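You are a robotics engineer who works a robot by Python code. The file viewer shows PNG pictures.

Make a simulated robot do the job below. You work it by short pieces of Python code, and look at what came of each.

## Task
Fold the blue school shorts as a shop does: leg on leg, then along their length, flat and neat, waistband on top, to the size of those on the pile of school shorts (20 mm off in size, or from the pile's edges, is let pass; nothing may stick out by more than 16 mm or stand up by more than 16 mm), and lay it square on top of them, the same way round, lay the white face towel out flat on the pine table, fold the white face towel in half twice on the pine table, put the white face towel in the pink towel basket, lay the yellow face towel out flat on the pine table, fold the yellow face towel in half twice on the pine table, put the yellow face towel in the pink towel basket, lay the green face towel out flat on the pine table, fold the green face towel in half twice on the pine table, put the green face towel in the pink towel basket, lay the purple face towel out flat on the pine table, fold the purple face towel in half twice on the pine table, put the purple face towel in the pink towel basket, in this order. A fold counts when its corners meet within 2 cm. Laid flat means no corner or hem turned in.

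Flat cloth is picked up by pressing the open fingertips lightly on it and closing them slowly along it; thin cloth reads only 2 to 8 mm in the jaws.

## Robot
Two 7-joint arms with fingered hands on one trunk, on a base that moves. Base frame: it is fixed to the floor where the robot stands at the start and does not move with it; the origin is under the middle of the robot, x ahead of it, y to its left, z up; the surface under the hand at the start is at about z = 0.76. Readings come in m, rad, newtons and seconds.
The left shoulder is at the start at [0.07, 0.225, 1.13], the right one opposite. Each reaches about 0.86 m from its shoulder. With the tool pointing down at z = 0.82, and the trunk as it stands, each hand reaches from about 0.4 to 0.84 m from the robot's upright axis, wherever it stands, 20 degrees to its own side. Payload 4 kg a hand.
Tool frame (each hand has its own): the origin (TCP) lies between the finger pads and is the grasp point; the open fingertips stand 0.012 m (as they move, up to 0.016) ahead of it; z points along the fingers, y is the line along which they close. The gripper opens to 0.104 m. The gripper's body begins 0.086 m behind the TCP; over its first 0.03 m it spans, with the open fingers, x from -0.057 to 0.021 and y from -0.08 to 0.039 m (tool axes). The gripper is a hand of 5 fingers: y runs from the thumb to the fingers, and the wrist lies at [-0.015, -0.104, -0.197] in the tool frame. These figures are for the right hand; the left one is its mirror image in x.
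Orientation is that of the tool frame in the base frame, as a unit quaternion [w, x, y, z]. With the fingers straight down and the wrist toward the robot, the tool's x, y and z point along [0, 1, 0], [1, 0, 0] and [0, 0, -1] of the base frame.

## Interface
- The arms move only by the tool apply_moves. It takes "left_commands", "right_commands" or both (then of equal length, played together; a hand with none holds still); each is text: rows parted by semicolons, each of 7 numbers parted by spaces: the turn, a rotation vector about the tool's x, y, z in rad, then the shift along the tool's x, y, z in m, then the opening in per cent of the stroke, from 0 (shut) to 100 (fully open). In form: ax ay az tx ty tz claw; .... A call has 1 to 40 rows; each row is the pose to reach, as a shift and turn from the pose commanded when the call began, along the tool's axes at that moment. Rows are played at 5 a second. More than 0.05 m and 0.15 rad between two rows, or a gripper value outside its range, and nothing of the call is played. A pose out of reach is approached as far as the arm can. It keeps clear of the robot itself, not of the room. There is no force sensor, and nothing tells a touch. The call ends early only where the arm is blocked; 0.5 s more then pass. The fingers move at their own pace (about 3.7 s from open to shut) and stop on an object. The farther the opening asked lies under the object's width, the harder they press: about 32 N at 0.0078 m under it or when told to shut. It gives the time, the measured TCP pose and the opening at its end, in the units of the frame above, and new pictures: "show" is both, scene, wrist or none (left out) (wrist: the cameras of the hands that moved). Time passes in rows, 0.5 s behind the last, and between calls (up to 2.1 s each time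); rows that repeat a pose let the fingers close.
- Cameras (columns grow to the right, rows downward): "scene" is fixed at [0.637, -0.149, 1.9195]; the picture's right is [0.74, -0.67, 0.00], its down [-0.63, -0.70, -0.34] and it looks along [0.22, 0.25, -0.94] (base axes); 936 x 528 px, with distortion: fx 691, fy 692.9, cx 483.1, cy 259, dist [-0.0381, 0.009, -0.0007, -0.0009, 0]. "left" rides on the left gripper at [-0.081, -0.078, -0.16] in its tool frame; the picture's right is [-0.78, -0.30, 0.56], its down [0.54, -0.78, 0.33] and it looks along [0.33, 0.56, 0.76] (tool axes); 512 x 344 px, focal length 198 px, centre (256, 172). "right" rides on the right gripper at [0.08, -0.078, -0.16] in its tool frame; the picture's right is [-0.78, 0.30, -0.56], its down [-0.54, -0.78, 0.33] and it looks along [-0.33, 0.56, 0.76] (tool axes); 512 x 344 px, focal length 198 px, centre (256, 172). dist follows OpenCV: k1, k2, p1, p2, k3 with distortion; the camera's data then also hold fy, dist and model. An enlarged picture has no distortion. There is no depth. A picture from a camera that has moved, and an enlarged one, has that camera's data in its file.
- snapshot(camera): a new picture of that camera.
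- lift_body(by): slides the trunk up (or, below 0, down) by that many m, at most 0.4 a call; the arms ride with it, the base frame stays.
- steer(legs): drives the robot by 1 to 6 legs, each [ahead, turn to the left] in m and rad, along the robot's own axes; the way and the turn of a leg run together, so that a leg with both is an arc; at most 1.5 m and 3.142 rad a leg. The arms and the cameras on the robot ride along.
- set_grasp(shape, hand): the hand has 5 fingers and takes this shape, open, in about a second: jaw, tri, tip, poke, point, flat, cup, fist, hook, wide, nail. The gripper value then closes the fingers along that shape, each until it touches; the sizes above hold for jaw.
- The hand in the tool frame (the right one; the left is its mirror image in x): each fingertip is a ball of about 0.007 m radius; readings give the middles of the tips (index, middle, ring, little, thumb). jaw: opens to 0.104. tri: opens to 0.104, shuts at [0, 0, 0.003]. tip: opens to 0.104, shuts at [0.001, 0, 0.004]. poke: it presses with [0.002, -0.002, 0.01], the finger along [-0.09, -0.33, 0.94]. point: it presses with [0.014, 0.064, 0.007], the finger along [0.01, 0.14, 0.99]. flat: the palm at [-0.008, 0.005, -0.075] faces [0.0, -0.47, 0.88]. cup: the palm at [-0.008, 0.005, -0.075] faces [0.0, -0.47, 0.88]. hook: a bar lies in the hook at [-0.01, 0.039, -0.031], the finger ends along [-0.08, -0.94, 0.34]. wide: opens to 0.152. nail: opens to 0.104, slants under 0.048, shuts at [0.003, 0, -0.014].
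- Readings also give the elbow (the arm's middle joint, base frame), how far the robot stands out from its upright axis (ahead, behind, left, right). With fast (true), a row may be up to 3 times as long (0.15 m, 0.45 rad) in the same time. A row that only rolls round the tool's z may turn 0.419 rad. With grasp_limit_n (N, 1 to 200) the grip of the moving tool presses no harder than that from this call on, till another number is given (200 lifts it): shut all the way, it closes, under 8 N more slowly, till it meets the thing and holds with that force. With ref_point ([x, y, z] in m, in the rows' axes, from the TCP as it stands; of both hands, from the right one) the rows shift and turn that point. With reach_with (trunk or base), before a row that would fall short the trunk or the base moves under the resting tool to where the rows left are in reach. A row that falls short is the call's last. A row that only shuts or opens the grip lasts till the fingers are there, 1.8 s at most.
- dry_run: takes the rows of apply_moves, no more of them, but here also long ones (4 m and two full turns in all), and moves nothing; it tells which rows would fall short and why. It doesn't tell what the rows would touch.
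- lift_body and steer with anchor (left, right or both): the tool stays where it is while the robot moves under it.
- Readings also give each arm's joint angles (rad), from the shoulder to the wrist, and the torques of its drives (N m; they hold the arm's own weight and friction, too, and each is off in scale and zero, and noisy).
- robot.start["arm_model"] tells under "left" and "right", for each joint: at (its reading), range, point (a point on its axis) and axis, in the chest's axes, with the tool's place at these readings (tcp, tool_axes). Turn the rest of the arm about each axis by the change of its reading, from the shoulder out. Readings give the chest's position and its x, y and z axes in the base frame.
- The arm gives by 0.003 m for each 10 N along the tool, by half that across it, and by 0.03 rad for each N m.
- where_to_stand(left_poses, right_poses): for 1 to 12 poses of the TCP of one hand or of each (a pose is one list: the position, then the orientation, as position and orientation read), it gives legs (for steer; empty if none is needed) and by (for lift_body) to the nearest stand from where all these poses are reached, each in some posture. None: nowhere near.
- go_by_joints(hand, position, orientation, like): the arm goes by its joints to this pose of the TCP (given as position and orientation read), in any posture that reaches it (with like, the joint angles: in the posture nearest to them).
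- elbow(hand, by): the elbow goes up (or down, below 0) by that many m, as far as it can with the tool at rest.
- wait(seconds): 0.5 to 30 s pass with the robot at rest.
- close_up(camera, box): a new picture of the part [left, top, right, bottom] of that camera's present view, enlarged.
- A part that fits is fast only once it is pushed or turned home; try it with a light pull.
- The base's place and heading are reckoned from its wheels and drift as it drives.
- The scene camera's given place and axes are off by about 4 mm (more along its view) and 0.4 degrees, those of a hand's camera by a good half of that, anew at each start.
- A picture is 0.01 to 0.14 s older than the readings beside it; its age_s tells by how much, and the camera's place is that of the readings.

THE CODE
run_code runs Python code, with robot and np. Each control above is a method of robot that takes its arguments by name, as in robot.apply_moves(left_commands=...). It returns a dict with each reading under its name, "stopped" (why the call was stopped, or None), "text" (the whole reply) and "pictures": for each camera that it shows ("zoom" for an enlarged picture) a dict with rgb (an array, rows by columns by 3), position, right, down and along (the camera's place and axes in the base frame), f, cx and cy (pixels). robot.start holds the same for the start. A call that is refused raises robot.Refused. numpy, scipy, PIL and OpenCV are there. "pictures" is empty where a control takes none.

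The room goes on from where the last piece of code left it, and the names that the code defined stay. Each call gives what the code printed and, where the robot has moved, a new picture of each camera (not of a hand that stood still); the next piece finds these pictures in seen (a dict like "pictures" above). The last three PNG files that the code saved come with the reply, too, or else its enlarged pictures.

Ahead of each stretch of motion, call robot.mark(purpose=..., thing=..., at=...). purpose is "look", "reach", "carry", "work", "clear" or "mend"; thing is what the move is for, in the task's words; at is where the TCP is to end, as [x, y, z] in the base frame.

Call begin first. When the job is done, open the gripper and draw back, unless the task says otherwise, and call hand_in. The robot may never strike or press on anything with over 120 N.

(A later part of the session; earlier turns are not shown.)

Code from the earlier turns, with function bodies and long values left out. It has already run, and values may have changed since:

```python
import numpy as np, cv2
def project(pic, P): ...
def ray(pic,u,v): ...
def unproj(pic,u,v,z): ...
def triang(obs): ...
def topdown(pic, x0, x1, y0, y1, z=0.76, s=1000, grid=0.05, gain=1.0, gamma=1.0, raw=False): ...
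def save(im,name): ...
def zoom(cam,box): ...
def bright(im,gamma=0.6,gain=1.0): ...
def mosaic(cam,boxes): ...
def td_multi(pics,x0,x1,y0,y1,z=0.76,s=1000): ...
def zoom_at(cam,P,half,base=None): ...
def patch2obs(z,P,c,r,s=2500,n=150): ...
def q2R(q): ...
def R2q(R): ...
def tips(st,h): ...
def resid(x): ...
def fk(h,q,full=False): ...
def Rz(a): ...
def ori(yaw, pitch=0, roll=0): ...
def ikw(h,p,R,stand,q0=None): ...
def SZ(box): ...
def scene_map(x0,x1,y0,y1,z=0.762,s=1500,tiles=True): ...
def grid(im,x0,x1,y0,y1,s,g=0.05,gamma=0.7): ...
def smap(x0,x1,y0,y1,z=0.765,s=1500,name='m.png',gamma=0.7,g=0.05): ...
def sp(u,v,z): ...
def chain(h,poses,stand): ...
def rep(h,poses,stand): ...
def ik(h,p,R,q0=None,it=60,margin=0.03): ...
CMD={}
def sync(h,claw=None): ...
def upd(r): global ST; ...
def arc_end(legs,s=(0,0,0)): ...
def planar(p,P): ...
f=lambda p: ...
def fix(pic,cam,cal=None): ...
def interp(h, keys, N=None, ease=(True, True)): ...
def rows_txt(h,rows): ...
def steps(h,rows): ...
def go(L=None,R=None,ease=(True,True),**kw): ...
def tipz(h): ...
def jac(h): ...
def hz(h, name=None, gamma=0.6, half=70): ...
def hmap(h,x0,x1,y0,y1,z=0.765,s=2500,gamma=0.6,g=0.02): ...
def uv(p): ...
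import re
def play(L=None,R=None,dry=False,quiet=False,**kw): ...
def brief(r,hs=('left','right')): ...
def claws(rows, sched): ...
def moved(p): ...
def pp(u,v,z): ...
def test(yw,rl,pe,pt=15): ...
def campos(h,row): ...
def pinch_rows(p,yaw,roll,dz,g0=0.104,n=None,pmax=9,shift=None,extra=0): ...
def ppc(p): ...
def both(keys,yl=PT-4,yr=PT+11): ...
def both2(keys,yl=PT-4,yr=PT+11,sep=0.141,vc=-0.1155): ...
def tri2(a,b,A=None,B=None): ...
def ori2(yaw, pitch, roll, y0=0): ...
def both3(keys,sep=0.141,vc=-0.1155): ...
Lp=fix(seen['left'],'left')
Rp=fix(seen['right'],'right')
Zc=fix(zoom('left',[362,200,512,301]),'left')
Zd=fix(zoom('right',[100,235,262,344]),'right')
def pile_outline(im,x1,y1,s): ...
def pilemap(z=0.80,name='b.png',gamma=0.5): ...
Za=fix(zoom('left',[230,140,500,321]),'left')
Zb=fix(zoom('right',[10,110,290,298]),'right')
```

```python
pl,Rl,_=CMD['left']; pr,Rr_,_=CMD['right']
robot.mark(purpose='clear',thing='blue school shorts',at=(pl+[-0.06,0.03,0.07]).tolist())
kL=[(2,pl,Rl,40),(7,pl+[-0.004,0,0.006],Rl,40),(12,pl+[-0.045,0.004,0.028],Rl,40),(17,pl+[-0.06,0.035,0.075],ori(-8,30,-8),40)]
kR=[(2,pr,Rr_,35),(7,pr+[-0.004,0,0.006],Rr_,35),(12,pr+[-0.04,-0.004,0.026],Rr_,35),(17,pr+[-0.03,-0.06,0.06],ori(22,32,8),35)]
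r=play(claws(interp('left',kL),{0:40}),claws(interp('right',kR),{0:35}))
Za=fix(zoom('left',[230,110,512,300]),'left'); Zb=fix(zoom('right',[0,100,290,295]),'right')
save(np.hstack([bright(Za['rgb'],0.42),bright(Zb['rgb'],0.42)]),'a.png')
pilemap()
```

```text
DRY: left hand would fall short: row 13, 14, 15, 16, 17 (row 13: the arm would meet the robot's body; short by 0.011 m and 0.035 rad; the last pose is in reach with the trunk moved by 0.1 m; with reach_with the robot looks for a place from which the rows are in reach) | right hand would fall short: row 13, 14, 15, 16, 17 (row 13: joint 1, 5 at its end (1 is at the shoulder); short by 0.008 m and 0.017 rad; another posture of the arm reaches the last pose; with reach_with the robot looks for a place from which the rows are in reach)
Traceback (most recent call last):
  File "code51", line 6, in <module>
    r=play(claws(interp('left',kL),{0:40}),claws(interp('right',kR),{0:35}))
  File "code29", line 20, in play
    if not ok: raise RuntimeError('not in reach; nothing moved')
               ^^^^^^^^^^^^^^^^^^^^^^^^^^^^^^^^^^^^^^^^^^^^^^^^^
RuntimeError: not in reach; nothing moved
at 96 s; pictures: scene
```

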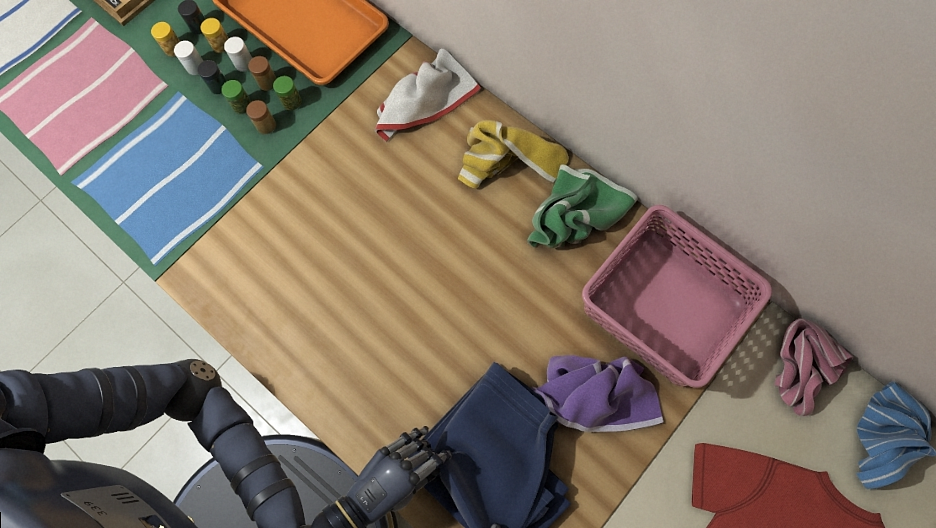

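```python
kL=[(2,pl,Rl,40),(7,pl+[-0.004,0,0.006],Rl,40),(12,pl+[-0.032,0.02,0.024],Rl,40),(19,pl+[-0.02,0.10,0.075],ori(-25,25,-8),40)]
kR=[(2,pr,Rr_,35),(7,pr+[-0.004,0,0.006],Rr_,35),(12,pr+[-0.026,-0.02,0.022],Rr_,35),(19,pr+[0.0,-0.10,0.07],ori(25,35,8),35)]
r=play(claws(interp('left',kL),{0:40}),claws(interp('right',kR),{0:35}))
Za=fix(zoom('left',[230,110,512,300]),'left'); Zb=fix(zoom('right',[0,100,290,295]),'right')
save(np.hstack([bright(Za['rgb'],0.42),bright(Zb['rgb'],0.42)]),'a.png')
pilemap()
```

```text
DRY: left hand would fall short: row 14, 15, 16, 17, 18, 19 (row 14: the arm would meet the robot's body; short by 0.015 m and 0.087 rad; another posture of the arm reaches the last pose; with reach_with the robot looks for a place from which the rows are in reach) | right hand would fall short: row 14, 15, 16, 17, 18, 19 (row 14: joint 1, 5 at its end (1 is at the shoulder); short by 0.015 m and 0.035 rad; another posture of the arm reaches the last pose; with reach_with the robot looks for a place from which the rows are in reach)
Traceback (most recent call last):
  File "code52", line 4, in <module>
    r=play(claws(interp('left',kL),{0:40}),claws(interp('right',kR),{0:35}))
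  File "code29", line 20, in play
    if not ok: raise RuntimeError('not in reach; nothing moved')
               ^^^^^^^^^^^^^^^^^^^^^^^^^^^^^^^^^^^^^^^^^^^^^^^^^
RuntimeError: not in reach; nothing moved
at 96 s; pictures: scene
```

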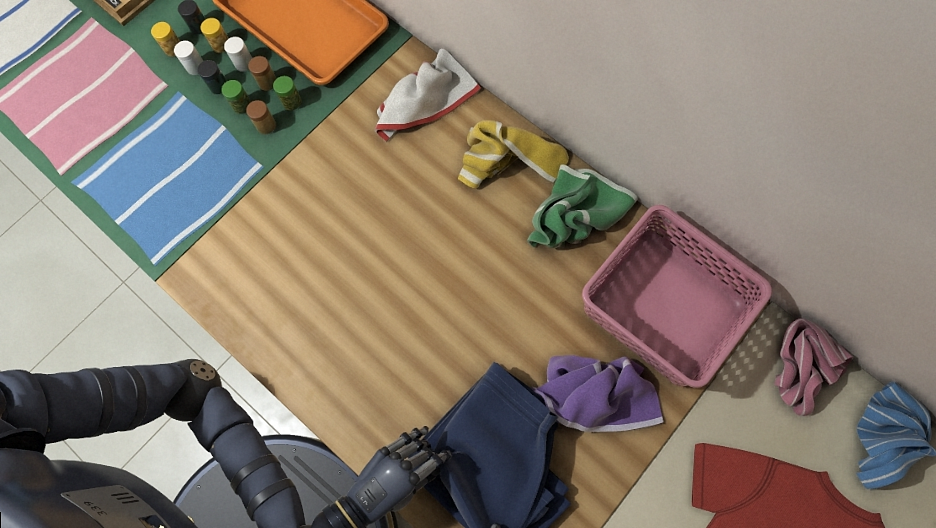

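```python
def ok_(L=None,R=None):
    rows={h:v for h,v in (('left',L),('right',R)) if v is not None}
    n=max(len(v) for v in rows.values())
    for h in rows: rows[h]=list(rows[h])+[rows[h][-1]]*(n-len(rows[h]))
    idx=np.unique(np.linspace(0,n-1,min(n,40)).round().astype(int))
    t=robot.dry_run(**{h+'_commands':rows_txt(h,[v[i] for i in idx]) for h,v in rows.items()})['text']
    return 'ok' if 'every row is in reach' in t else ' | '.join(re.sub(r'(row \d+)(, \d+)+',r'\1..',l)[:150] for l in t.split('\n') if 'fingertips at' not in l)
cands={}
for name,mid,Rm,end,Re in [('a',[-0.026,-0.02,0.022],Rr_,[0.02,-0.10,0.07],ori(25,45,8)),
    ('b',[-0.024,-0.02,0.022],ori(22,42,8),[0.02,-0.10,0.07],ori(45,35,8)),
    ('c',[-0.02,-0.03,0.02],Rr_,[0.04,-0.12,0.06],ori(10,35,0)),
    ('d',[-0.02,-0.03,0.02],ori(15,40,0),[0.05,-0.10,0.07],ori(15,25,-10)),
    ('e',[-0.02,-0.03,0.02],ori(15,42,14),[0.05,-0.10,0.07],ori(15,30,25))]:
    kR=[(2,pr,Rr_,35),(7,pr+[-0.004,0,0.006],Rr_,35),(12,pr+mid,Rm,35),(19,pr+end,Re,35)]
    cands[name]=claws(interp('right',kR),{0:35}); print(name,ok_(claws(interp('left',kL),{0:40}),cands[name]))
```

```text
a left hand would fall short: row 14.. (row 14: the arm would meet the robot's body; short by 0.015 m and 0.087 rad; another posture of the arm reaches  | right hand would fall short: row 14.. (row 14: joint 1, 5 at its end (1 is at the shoulder); short by 0.009 m and 0.017 rad; another posture of the ar
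b left hand would fall short: row 14.. (row 14: the arm would meet the robot's body; short by 0.015 m and 0.087 rad; another posture of the arm reaches  | right hand would fall short: row 12.. (row 12: joint 1, 5 at its end (1 is at the shoulder); short by 0.007 m and 0.035 rad; another posture of the ar
c left hand would fall short: row 14.. (row 14: the arm would meet the robot's body; short by 0.015 m and 0.087 rad; another posture of the arm reaches  | right hand would fall short: row 15.. (row 15: joint 1, 5 at its end (1 is at the shoulder); short by 0.011 m and 0.017 rad; another posture of the ar
d left hand would fall short: row 14.. (row 14: the arm would meet the robot's body; short by 0.015 m and 0.087 rad; another posture of the arm reaches 
e left hand would fall short: row 14.. (row 14: the arm would meet the robot's body; short by 0.015 m and 0.087 rad; another posture of the arm reaches  | right hand would fall short: row 13.. (row 13: joint 1, 5 at its end (1 is at the shoulder); short by 0.006 m and 0.017 rad; another posture of the ar
at 96 s; pictures: scene
```

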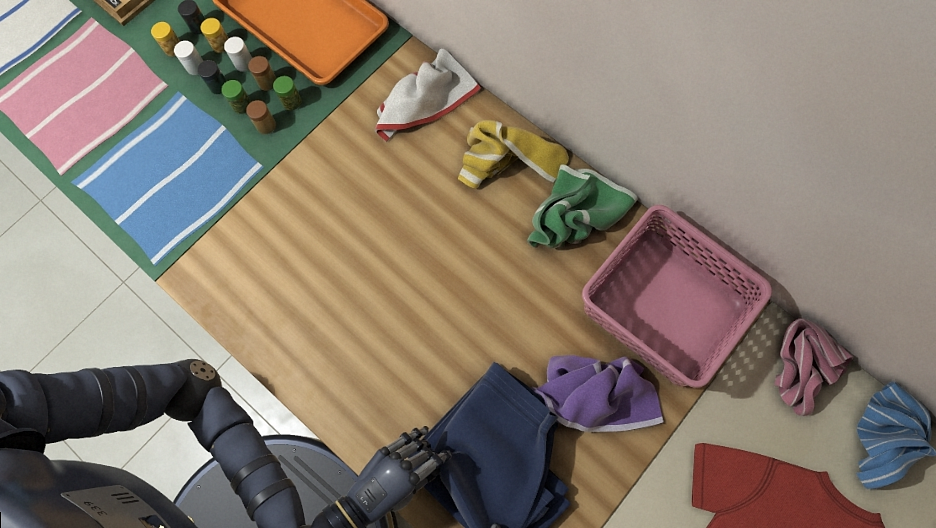

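```python
best=None
for name,mid,Rm,end,Re in [('a',[-0.024,0.025,0.022],Rl,[0.03,0.11,0.07],ori(-5,30,-8)),
    ('b',[-0.02,0.03,0.02],ori(0,40,-4),[0.04,0.11,0.07],ori(0,25,0)),
    ('c',[-0.02,0.03,0.02],Rl,[0.02,0.12,0.05],Rl)]:
    kL=[(2,pl,Rl,40),(7,pl+[-0.004,0,0.006],Rl,40),(12,pl+mid,Rm,40),(19,pl+end,Re,40)]
    L=claws(interp('left',kL),{0:40}); o=ok_(L,cands['d']); print(name,o)
    if o=='ok': best=L; break
if best:
    r=play(best,cands['d'])
    Za=fix(zoom('left',[230,110,512,300]),'left'); Zb=fix(zoom('right',[0,100,290,295]),'right')
    save(np.hstack([bright(Za['rgb'],0.42),bright(Zb['rgb'],0.42)]),'a.png')
    pilemap()
```

```text
a ok
t 100.7 stopped: None chest z 1.1298 
   left [0.6394 0.0425 0.8875] err [-0.2  0.1  0.5] rot 0.003 gap 0.0426 q [ 0.65  0.14 -1.31  2.14 -0.35 -1.58  1.2 ]
   right [ 0.6558 -0.3078  0.8843] err [ 0.1  0.7 -0.7] rot 0.004 gap 0.0370 q [-1.16  0.98  0.92  2.28 -2.34  0.44 -2.88]
at 101 s; pictures: scene, right, left, a.png, b.png
```

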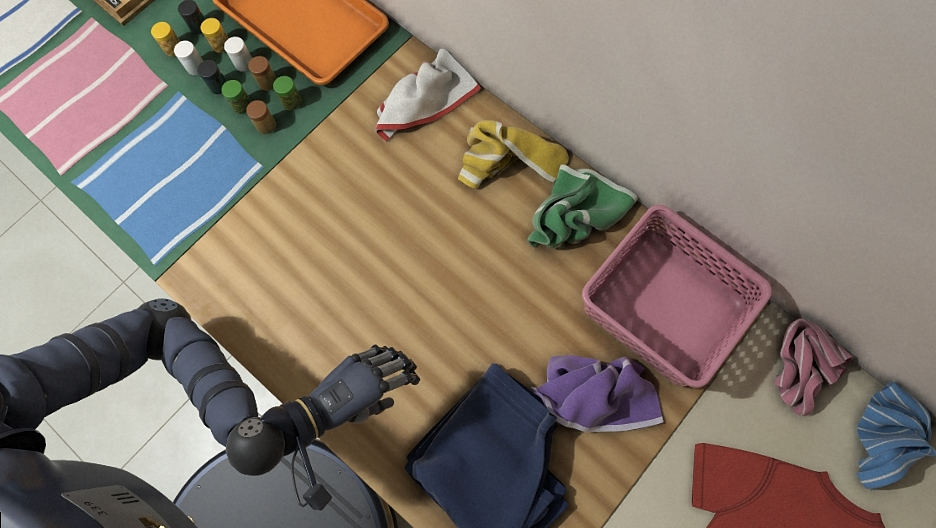

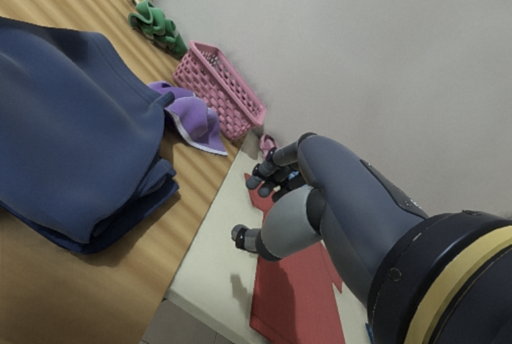

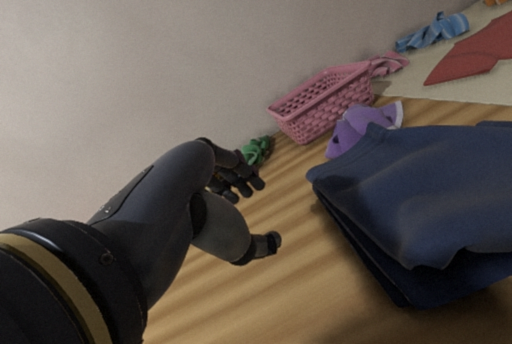

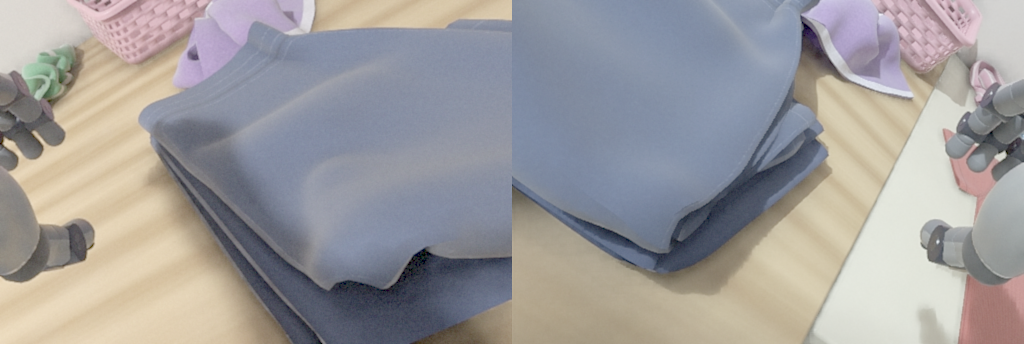

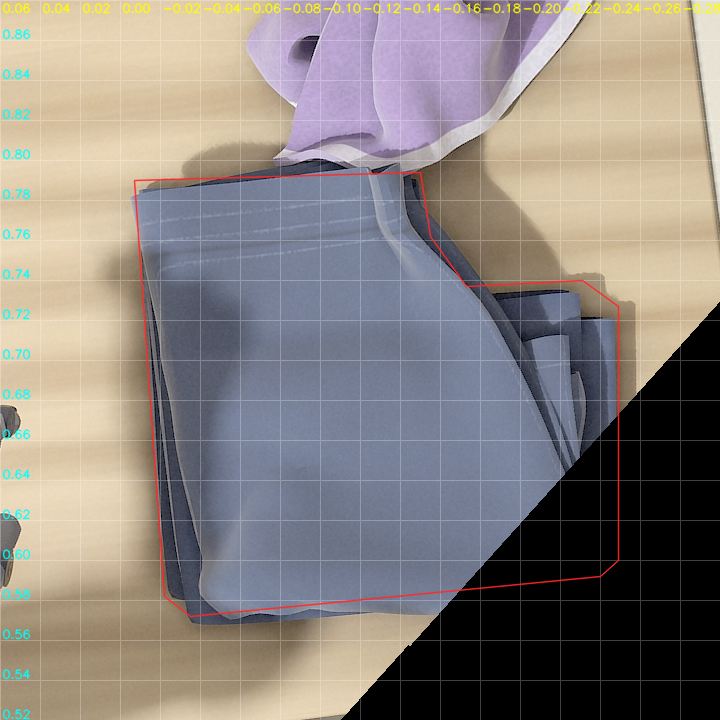

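```python
Za=fix(zoom('left',[362,215,512,316]),'left'); Zb=fix(zoom('right',[40,150,190,260]),'right')
Zc=fix(zoom('left',[295,110,415,191]),'left'); Zd=fix(zoom('right',[80,30,200,111]),'right')
save(np.vstack([np.hstack([bright(Za['rgb'],0.38),bright(Zb['rgb'],0.4)]),np.hstack([bright(Zc['rgb'],0.38),bright(Zd['rgb'],0.4)])]),'a.png')
Ze=fix(zoom('scene',[370,355,676,528]),'scene'); save(bright(Ze['rgb'],0.45),'b.png')
```

```text
at 101 s; pictures: a.png, b.png
```

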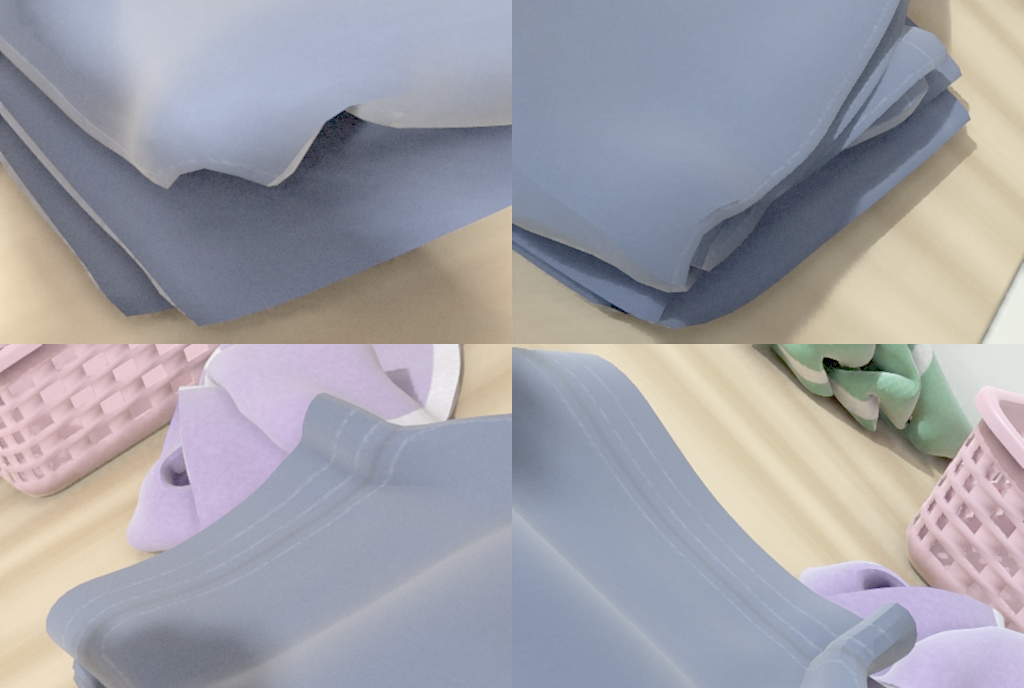

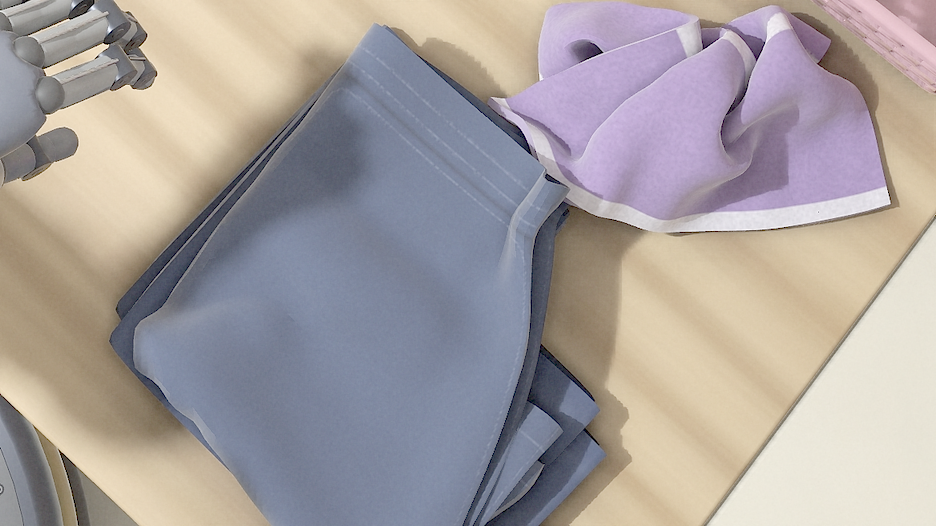

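```python
def T(*o):
    P,res=triang(list(o)); return '%s pile-frame %s res %.4f'%(P.round(4),ppc(P).round(4),max(res))
print('crotch tip',T((Za,168,187),(Ze,137,325)))
print('2nd tip',T((Za,272,184),(Ze,137,368)))
print('notch',T((Za,350,108),(Ze,190,412)))
print('pile near-left top',T((Za,200,324),(Ze,109,342)))
print('pile near-left low',T((Za,124,315),(Ze,116,311)))
print('curl top',T((Zc,322,50),(Zd,383,260),(Ze,545,172)))
print('curl base',T((Zc,365,139),(Ze,508,222)))
print('waist left stitch corner',T((Zc,95,295),(Ze,346,91)))
print('waist far-left',T((Zc,78,242),(Ze,376,25)))
print('leg corner',T((Zb,434,48),(Ze,563,431)))
print('pile leg corner',T((Zb,449,75),(Ze,599,410)),T((Zb,458,120),(Ze,605,455)))
for z in (0.795,0.805): print('near right corner',z,ppc(unproj(Zb,170,291,z)),'pile',ppc(unproj(Zb,150,322,0.782)))
```

```text
crotch tip [ 0.5839 -0.0428  0.8104] pile-frame [ 0.0104 -0.0207  0.8104] res 0.0021
2nd tip [ 0.5716 -0.0585  0.8212] pile-frame [-0.0032 -0.0354  0.8212] res 0.0007
notch [ 0.5806 -0.0879  0.8137] pile-frame [ 0.0035 -0.0654  0.8137] res 0.0044
pile near-left top [ 0.5672 -0.0353  0.7846] pile-frame [-0.0057 -0.0119  0.7846] res 0.0004
pile near-left low [ 0.5795 -0.0235  0.7687] pile-frame [ 0.0074 -0.0011  0.7687] res 0.0001
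curl top [ 0.7876 -0.1299  0.8316] pile-frame [ 0.2066 -0.1235  0.8316] res 0.0053
curl base [ 0.7623 -0.13    0.8057] pile-frame [ 0.1813 -0.1216  0.8057] res 0.0006
waist left stitch corner [ 0.7443 -0.0226  0.8115] pile-frame [ 0.1718 -0.0131  0.8115] res 0.0014
waist far-left [ 0.7775 -0.0179  0.8163] pile-frame [ 0.2052 -0.011   0.8163] res 0.0087
leg corner [ 0.7117 -0.2225  0.8007] pile-frame [ 0.1236 -0.2098  0.8007] res 0.0019
pile leg corner [ 0.7349 -0.231   0.7767] pile-frame [ 0.1461 -0.2202  0.7767] res 0.0001 [ 0.722  -0.2495  0.7737] pile-frame [ 0.1318 -0.2376  0.7737] res 0.0005
near right corner 0.795 [-0.0028 -0.2148  0.795 ] pile [-0.0044 -0.2171  0.782 ]
near right corner 0.805 [-0.0077 -0.215   0.805 ] pile [-0.0044 -0.2171  0.782 ]
at 101 s; pictures: none, as the robot has not moved
```

```python
robot.mark(purpose='work',thing='blue school shorts',at=[0.62,-0.07,0.735])
r=upd(robot.set_grasp(shape='flat',hand='left')); sync('left',100); print(r['left_fingertips'],r['left_finger_gap'],r['left_position'])
Tt=np.array(r['left_fingertips']); n=np.array([0,-0.47,0.88]); print('tips over palm plane',(Tt-[0.008,0.005,-0.075])@n)
s=robot.snapshot(camera='scene')
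RF=ori(-42,28,0)
def palm_tcp(p,R): return np.array(p)-R@np.array([0.008,0.005,-0.075])
kL=[(12,palm_tcp([0.585,-0.03,0.86],RF),RF,100),(17,palm_tcp([0.585,-0.03,0.81],RF),RF,100)]
print(ok_(interp('left',kL),None))
for yaw in (80,60,45):
    RC=ori(yaw,8,0)
    kR=[(8,[0.76,-0.24,0.90],ori(30,18,0),8),(16,[0.775,-0.108,0.85],RC,8),(19,[0.775,-0.11,0.83],RC,8),(25,[0.778,-0.148,0.80],RC,8)]
    print(yaw,ok_(None,interp('right',kR)))
```

```text
[[-0.0125, 0.0938, -0.0222], [0.0108, 0.1029, -0.0156], [0.0319, 0.0915, -0.0174], [0.0541, 0.0726, -0.0327], [-0.0455, 0.0537, -0.0459]] 0.096 [0.6395, 0.0425, 0.8874]
tips over palm plane [0.0047 0.0063 0.01   0.0055 0.0027]
ok
80 right hand would fall short: row 7.. (row 7: joint 1, 7 at its end (1 is at the shoulder); short by 0.008 m and 0.035 rad; another posture of the arm 
60 right hand would fall short: row 7.. (row 7: joint 1, 7 at its end (1 is at the shoulder); short by 0.008 m and 0.035 rad; another posture of the arm 
45 right hand would fall short: row 7.. (row 7: joint 1, 7 at its end (1 is at the shoulder); short by 0.016 m and 0.052 rad; another posture of the arm
at 102 s; pictures: scene, left
```

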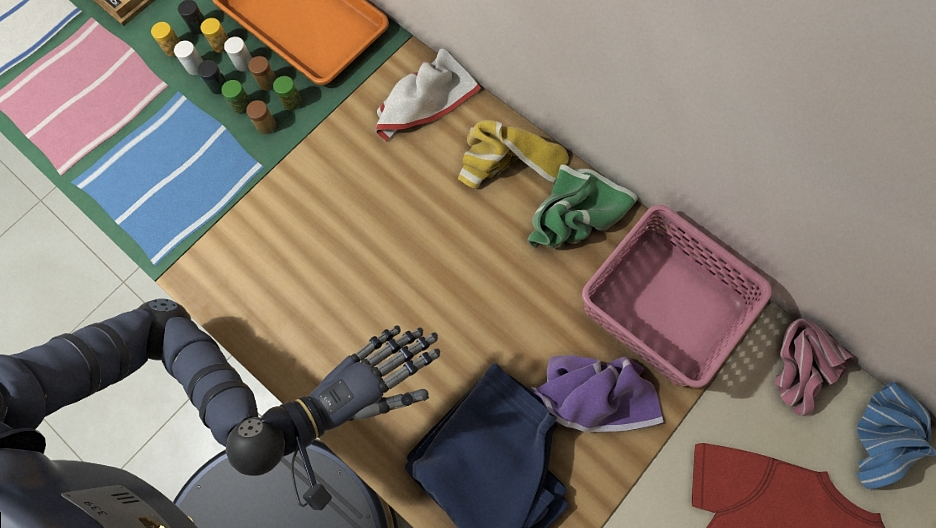

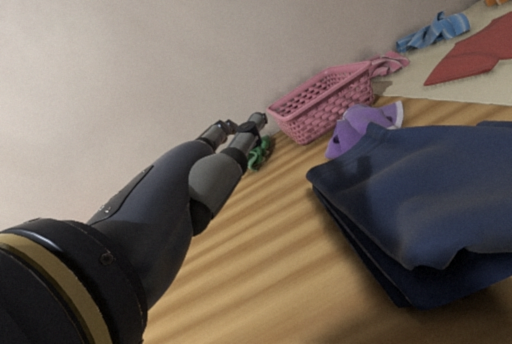

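```python
RC=ori(70,6,0)
for name,mid,Rm in [('a',[0.78,-0.28,0.89],ori(15,28,0)),('b',[0.76,-0.22,0.885],ori(12,30,5)),('c',[0.80,-0.25,0.89],ori(15,35,10)),('d',[0.74,-0.16,0.885],ori(10,25,5))]:
    kR=[(9,mid,Rm,8),(20,[0.775,-0.108,0.855],RC,8),(23,[0.775,-0.11,0.83],RC,8),(29,[0.778,-0.148,0.80],RC,8)]
    print(name,ok_(None,interp('right',kR)))
```

```text
a ok
b right hand would fall short: row 15.. (row 15: joint 7 at its end (1 is at the shoulder); short by 0.014 m and 0.157 rad; another posture of the arm r
c right hand would fall short: row 13.. (row 13: joint 7 at its end (1 is at the shoulder); short by 0.005 m and 0.035 rad; another posture of the arm r
d right hand would fall short: row 15.. (row 15: joint 7 at its end (1 is at the shoulder); short by 0.004 m and 0.087 rad; another posture of the arm r
at 102 s; pictures: scene
```

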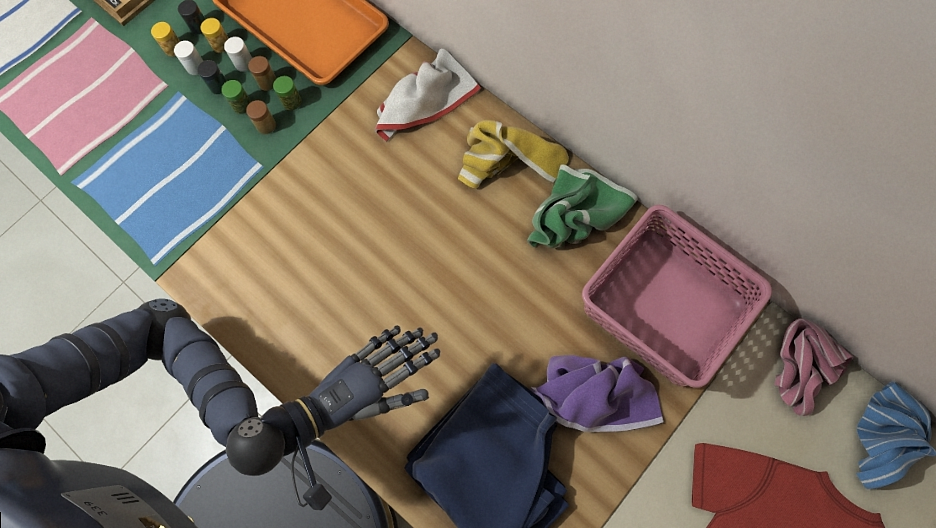

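```python
RF=ori(-42,31,0)
kL=[(15,palm_tcp([0.585,-0.03,0.865],RF),RF,100),(22,palm_tcp([0.585,-0.035,0.81],RF),RF,100)]
kR=[(9,[0.78,-0.28,0.89],ori(15,28,0),8),(21,[0.772,-0.10,0.86],RC,8),(25,[0.772,-0.10,0.826],RC,8),(29,[0.773,-0.13,0.822],RC,8),(32,[0.774,-0.151,0.812],RC,8),(35,[0.774,-0.155,0.797],RC,8)]
r=play(interp('left',kL,35),claws(interp('right',kR),{0:8}))
tipz('left'); tipz('right')
Za=fix(zoom('left',[150,100,450,302]),'left'); Zb=fix(zoom('right',[150,130,350,264]),'right')
save(np.hstack([bright(Za['rgb'],0.42),bright(Zb['rgb'],0.42)]),'a.png')
```

```text
t 109.3 stopped: None chest z 1.1298 
   left [ 0.603  -0.0636  0.7445] err [-2.2  0.3  1.4] rot 0.009 gap 0.0960 q [ 0.65  0.18 -1.55  1.77 -0.32 -0.77  1.1 ]
   right [ 0.7746 -0.1522  0.8049] err [0.6 2.8 7.9] rot 0.011 gap 0.0089 q [-1.08  2.45  0.1   1.5  -2.5  -0.64 -2.19]
   left tips [[0.6465, -0.1191, 0.8147], [0.6703, -0.1096, 0.8162], [0.6791, -0.0868, 0.8149], [0.5964, -0.1073, 0.8147]]
   right tips [[0.7736, -0.1383, 0.8026], [0.7891, -0.145, 0.8019], [0.8036, -0.1494, 0.8066], [0.7694, -0.1634, 0.8004]]
at 110 s; pictures: scene, right, left, a.png
```

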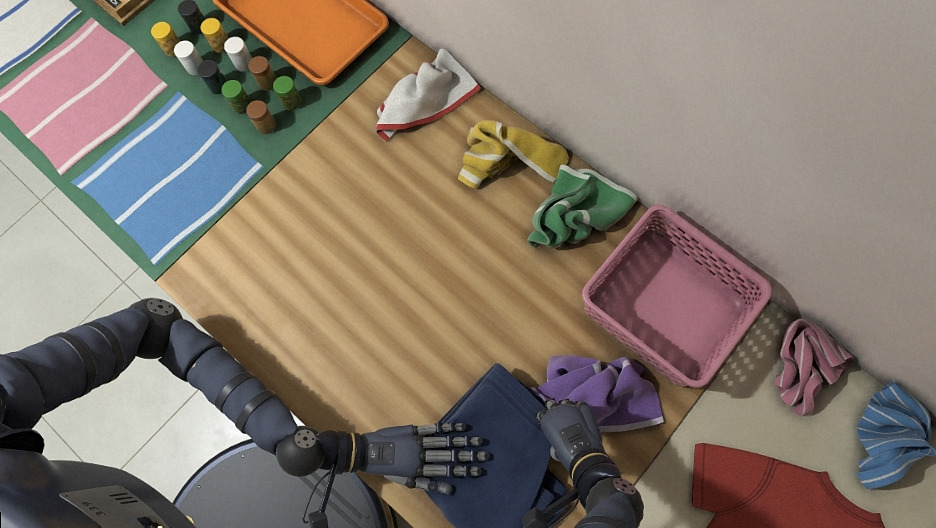

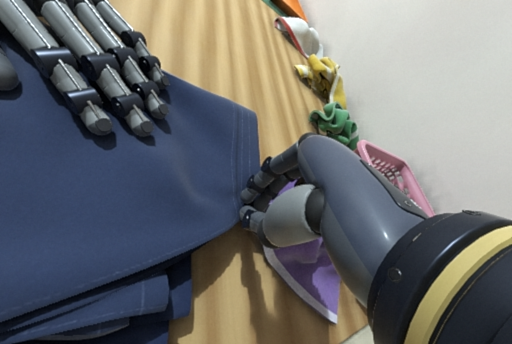

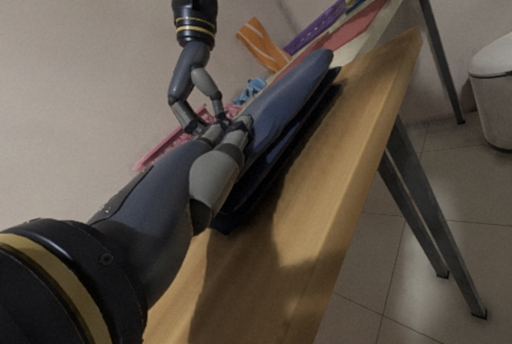

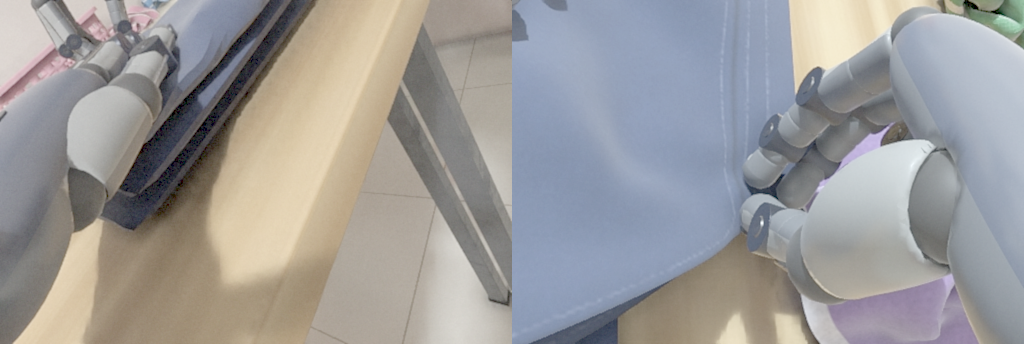

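```python
pl,Rl,_=CMD['left']; pr,Rr_,_=CMD['right']
robot.mark(purpose='clear',thing='blue school shorts',at=(pr+[0,-0.05,0.07]).tolist())
r=go([(3,pl,Rl,100),(9,pl+[0.0,0.02,0.045],Rl,100)],[(3,pr+[0,0,0.03],Rr_,8),(9,pr+[0.01,-0.06,0.07],Rr_,8)])
Za=fix(zoom('left',[190,50,390,250]),'left'); Zb=fix(zoom('right',[130,100,300,214]),'right')
save(np.hstack([bright(Za['rgb'],0.42),bright(Zb['rgb'],0.42)]),'a.png')
Ze=fix(zoom('scene',[370,355,676,528]),'scene'); save(bright(Ze['rgb'],0.45),'b.png')
```

```text
t 112.1 stopped: None chest z 1.1294 
   left [ 0.6044 -0.0434  0.7874] err [-0.8  0.5 -0.7] rot 0.008 gap 0.0960 q [ 0.73  0.24 -1.54  1.92 -0.2  -0.87  1.06]
   right [ 0.7848 -0.2143  0.8668] err [ 0.8  0.7 -0.2] rot 0.005 gap 0.0061 q [-0.91  2.44 -0.07  1.42 -2.59 -0.84 -2.09]
at 112 s; pictures: scene, right, left, a.png, b.png
```

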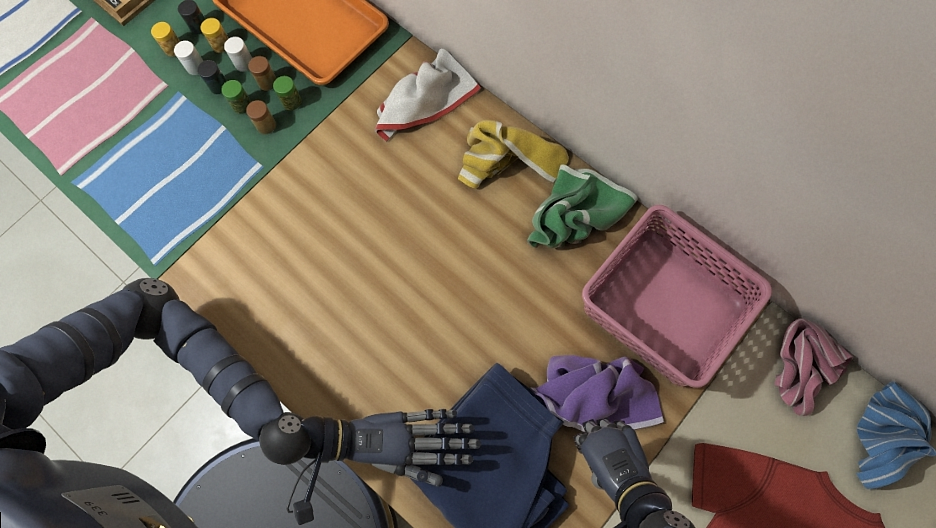

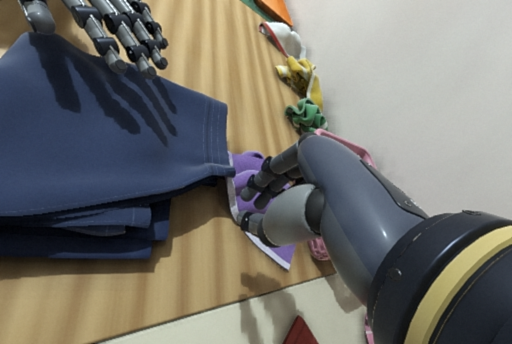

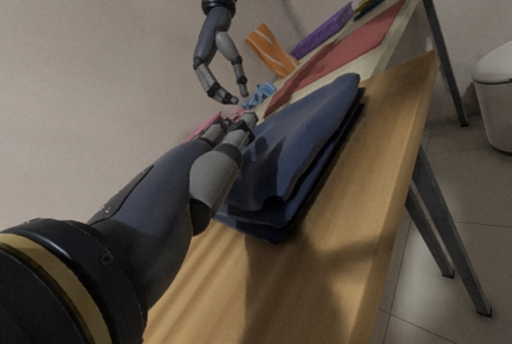

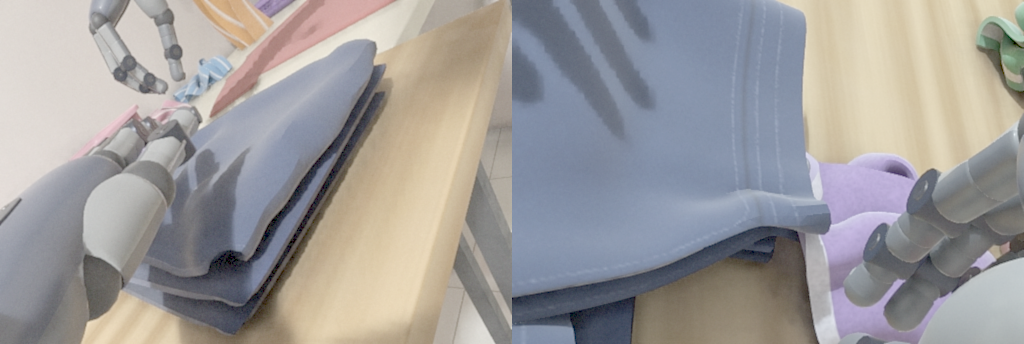

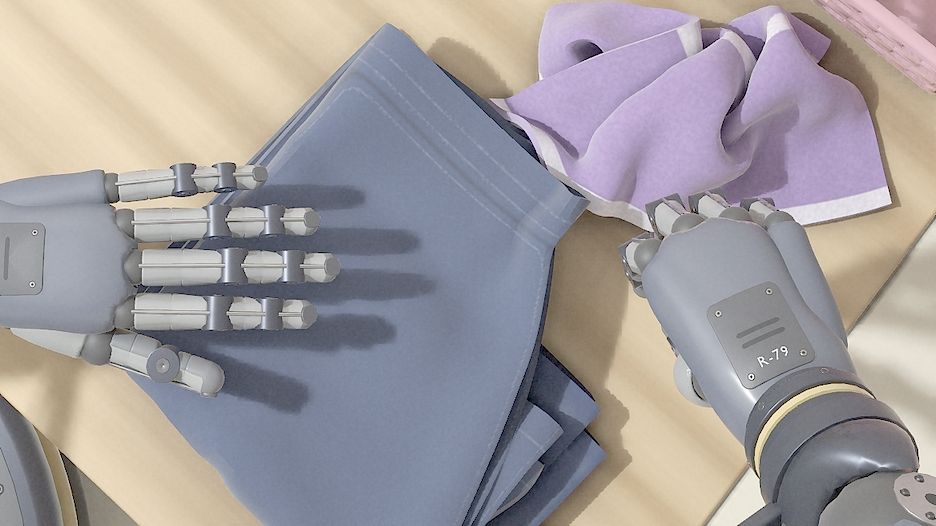

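```python
Zb=fix(zoom('right',[180,140,266,198]),'right'); Zc=fix(zoom('right',[170,70,256,128]),'right')
Ze=fix(zoom('scene',[460,358,616,446]),'scene')
Za=fix(zoom('left',[215,170,325,244]),'left'); Zd=fix(zoom('left',[270,60,400,147]),'left')
save(np.vstack([np.hstack([bright(Zb['rgb'],0.45),bright(Zc['rgb'],0.45)]),np.hstack([bright(Za['rgb'],0.38),bright(Zd['rgb'],0.38)])]),'a.png'); save(bright(Ze['rgb'],0.45),'b.png')
pilemap(0.806,'c.png')
```

```text
at 112 s; pictures: a.png, b.png, c.png
```

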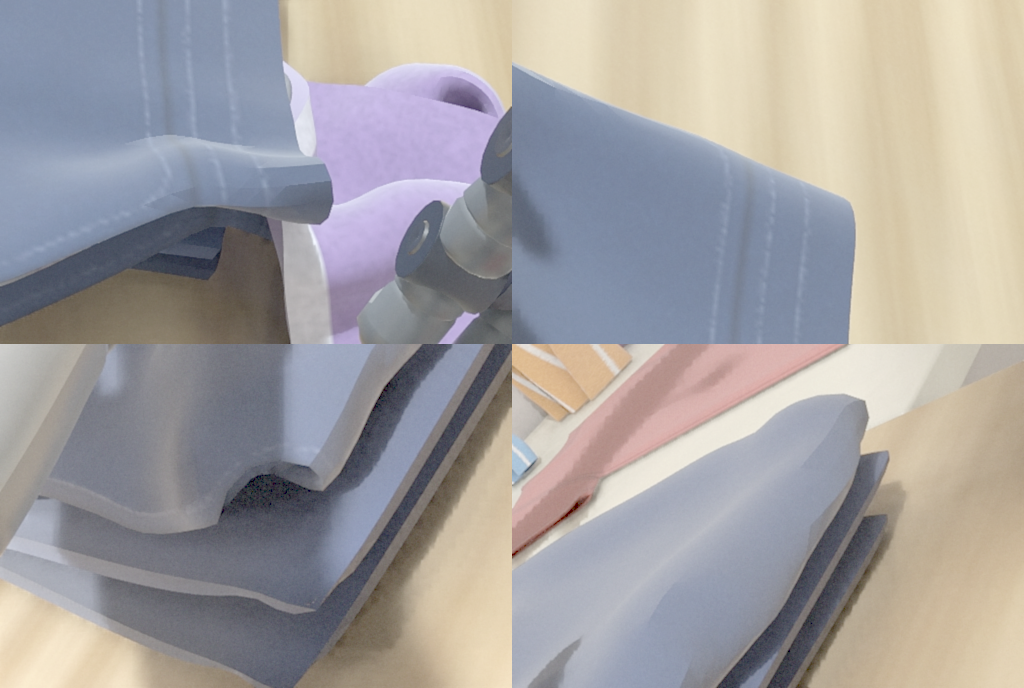

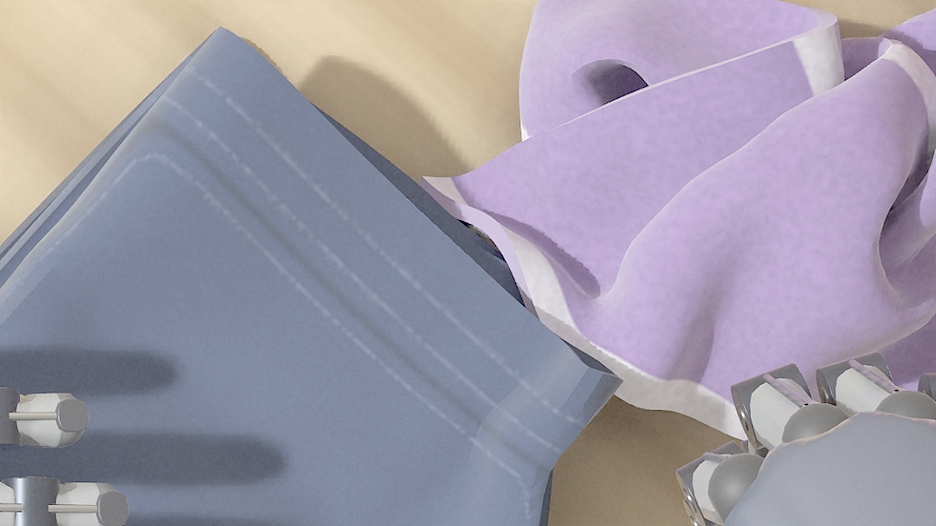

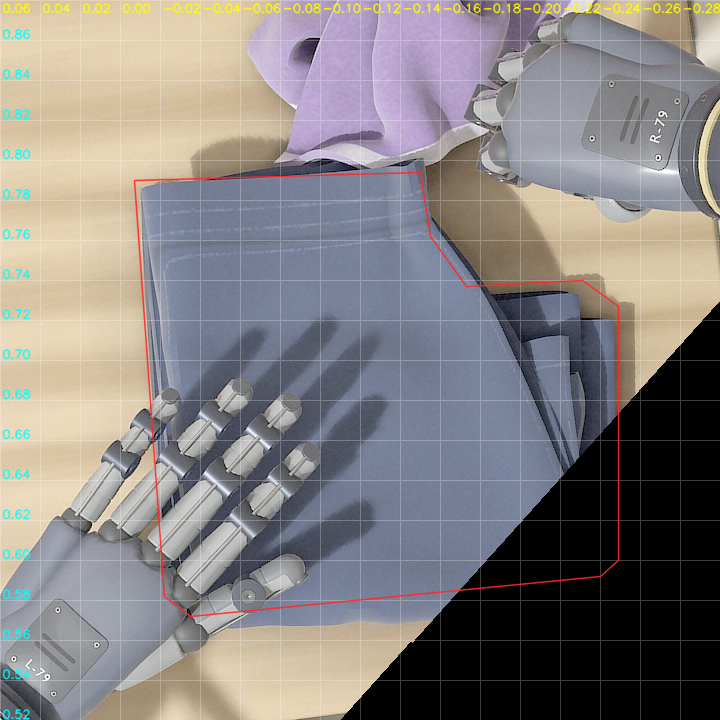

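```python
print('curl top',T((Zb,327,164),(Ze,590,368)))
print('curl seam',T((Zb,331,207),(Ze,621,380)))
print('waist left stitch corner',T((Zc,216,152),(Ze,140,160)))
# heights along the waistband's third stitch line, by intersecting both views
def line_hit(A,pa,B,pb1,pb2):
    n=np.cross(ray(B,*pb1),ray(B,*pb2)); d=ray(A,*pa); t=(B['position']-A['position'])@n/(d@n); return A['position']+t*d
print('stitch mid',line_hit(Zb,(143,60),Ze,(290,285),(420,395)), line_hit(Zb,(226,30),Ze,(380,250),(470,335)))
Zf=fix(zoom('right',[0,20,130,107]),'right'); Zg=fix(zoom('right',[0,180,170,294]),'right')
save(np.hstack([bright(Zf['rgb'],0.45),bright(Zg['rgb'],0.42)]),'a.png')
im=topdown(fix(seen['right'],'right'),0.52,0.88,-0.30,0.06,z=0.80,s=2000,raw=True)
im2=topdown(Zd,0.52,0.88,-0.30,0.06,z=0.80,s=2000,raw=True)
print('near-right corner of mine',[unproj(Zd,865-512,402-344,z).round(4) for z in (0.80,0.805,0.81,0.815)],'pile top',unproj(Zd,888-512,452-344,0.785),'low',unproj(Zd,886-512,516-344,0.772))
print('near-left',[unproj(Za,322,489-344,z).round(4) for z in (0.80,0.805,0.81,0.815)],'pile top',unproj(Za,316,608-344,0.7846))
```

```text
curl top [ 0.7943 -0.1432  0.8184] pile-frame [ 0.2121 -0.1373  0.8184] res 0.0011
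curl seam [ 0.7988 -0.1507  0.8129] pile-frame [ 0.2161 -0.1451  0.8129] res 0.0014
waist left stitch corner [ 0.746  -0.0236  0.8088] pile-frame [ 0.1735 -0.0143  0.8088] res 0.0012
stitch mid [ 0.7595 -0.1089  0.7882] [ 0.7796 -0.0933  0.7906]
near-right corner of mine [array([ 0.5865, -0.2394,  0.8   ]), array([ 0.5781, -0.2255,  0.805 ]), array([ 0.5697, -0.2116,  0.81  ]), array([ 0.5613, -0.1978,  0.815 ])] pile top [ 0.5831 -0.2331  0.785 ] low [ 0.5832 -0.2187  0.772 ]
near-left [array([ 0.5627, -0.0492,  0.8   ]), array([ 0.5557, -0.0465,  0.805 ]), array([ 0.5487, -0.0437,  0.81  ]), array([ 0.5416, -0.0409,  0.815 ])] pile top [ 0.566  -0.0351  0.7846]
at 112 s; pictures: a.png
```

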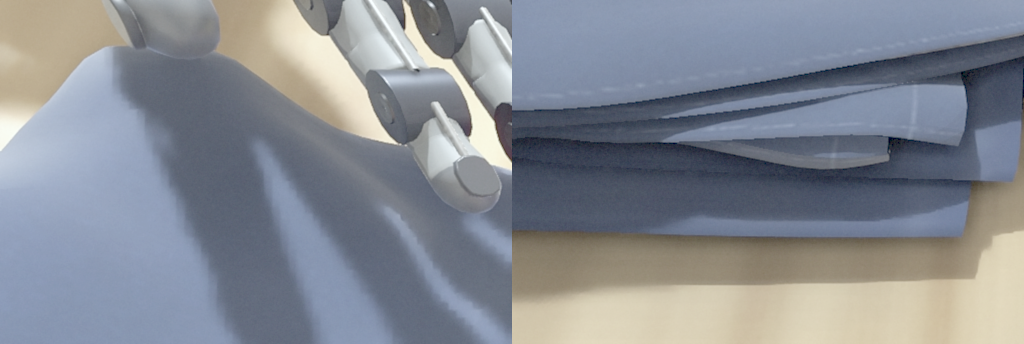

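```python
a=hmap('right',0.54,0.82,-0.27,0.01,z=0.806,s=2000,gamma=0.5)
im,_=scene_map(0.54,0.82,-0.27,0.01,0.806,2000)
save(np.hstack([a,grid(im,0.54,0.82,-0.27,0.01,2000,0.02,0.5)]),'a.png'); print(fix(seen['right'],'right')['position'])
```

```text
[ 0.6761 -0.2768  1.0162]
at 112 s; pictures: a.png
```

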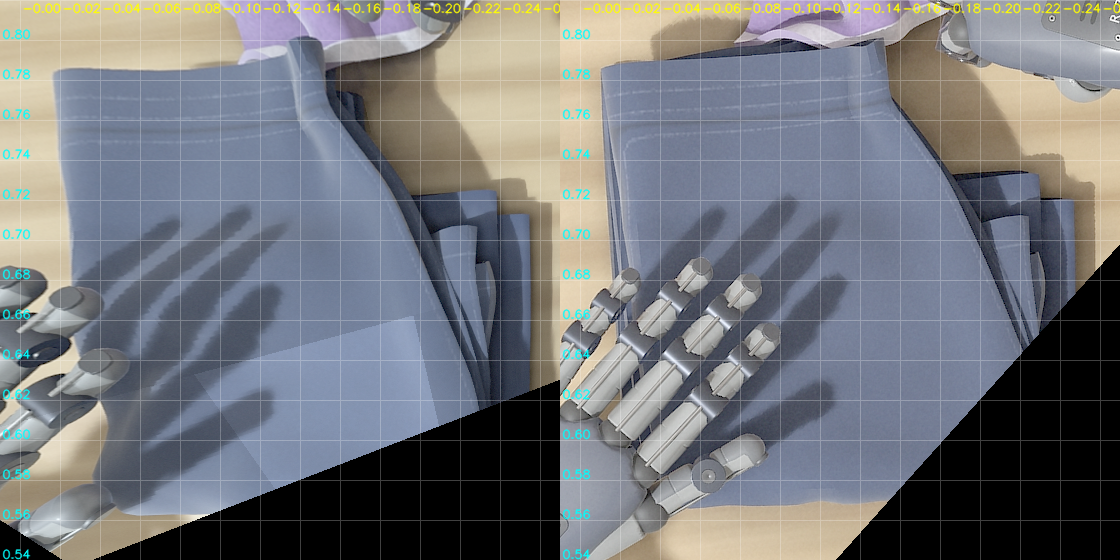

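```python
robot.mark(purpose='work',thing='blue school shorts',at=[0.779,-0.168,0.80])
RF=ori(-42,28,0); RC=ori(82,2,0)
kL=[(4,palm_tcp([0.56,-0.018,0.845],RF),RF,100),(9,palm_tcp([0.56,-0.018,0.804],RF),RF,100)]
kR=[(7,[0.779,-0.148,0.842],RC,8),(10,[0.779,-0.155,0.822],RC,8),(14,[0.779,-0.164,0.803],RC,8),(17,[0.779,-0.170,0.798],RC,8),(20,[0.779,-0.175,0.792],RC,8),(24,None,None,8)]
r=play(interp('left',kL,24),interp('right',kR))
tipz('left'); tipz('right')
Zb=fix(zoom('right',[190,150,310,231]),'right'); a=bright(Zb['rgb'],0.42)
pl,Rl,_=CMD['left']; pr,Rr_,_=CMD['right']
robot.mark(purpose='clear',thing='blue school shorts',at=(pr+[0,-0.05,0.07]).tolist())
r=go([(2,pl,Rl,100),(6,pl+[0.0,0.01,0.04],Rl,100),(13,pl+[0.03,0.13,0.075],ori(-30,28),100)],[(3,pr+[0,-0.012,0.006],Rr_,8),(9,pr+[0.0,-0.05,0.075],ori(70,6),8)])
Zb=fix(zoom('right',[180,140,266,198]),'right')
save(np.hstack([a,bright(Zb['rgb'],0.45)]),'a.png')
Ze=fix(zoom('scene',[370,355,676,528]),'scene'); save(bright(Ze['rgb'],0.45),'b.png')
```

```text
t 117.4 stopped: None chest z 1.1307 
   left [ 0.5756 -0.0436  0.7391] err [-1.9  1.   3.7] rot 0.012 gap 0.0000 q [ 0.63  0.24 -1.59  1.86 -0.31 -0.84  1.09]
   right [ 0.7797 -0.1672  0.8041] err [ 0.7  7.8 12.1] rot 0.024 gap 0.0065 q [-1.15  2.51  0.1   1.33 -2.67 -0.84 -2.16]
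   left tips [[0.6209, -0.1013, 0.8063], [0.6455, -0.0922, 0.8069], [0.6527, -0.0684, 0.8068], [0.5688, -0.0926, 0.8072]]
   right tips [[0.7753, -0.1548, 0.801], [0.7923, -0.1573, 0.8004], [0.8075, -0.1583, 0.805], [0.7784, -0.1785, 0.8009]]
t 120.4 stopped: None chest z 1.13 
   left [0.6075 0.0857 0.811 ] err [-0.   0.3  0.6] rot 0.005 gap 0.0000 q [ 0.72  0.55 -1.45  2.21 -0.17 -1.02  1.1 ]
   right [ 0.7789 -0.2243  0.8671] err [-0.1  0.7  0.1] rot 0.002 gap 0.0061 q [-0.89  2.39 -0.06  1.43 -2.66 -0.83 -2.06]
at 120 s; pictures: scene, right, left, a.png, b.png
```

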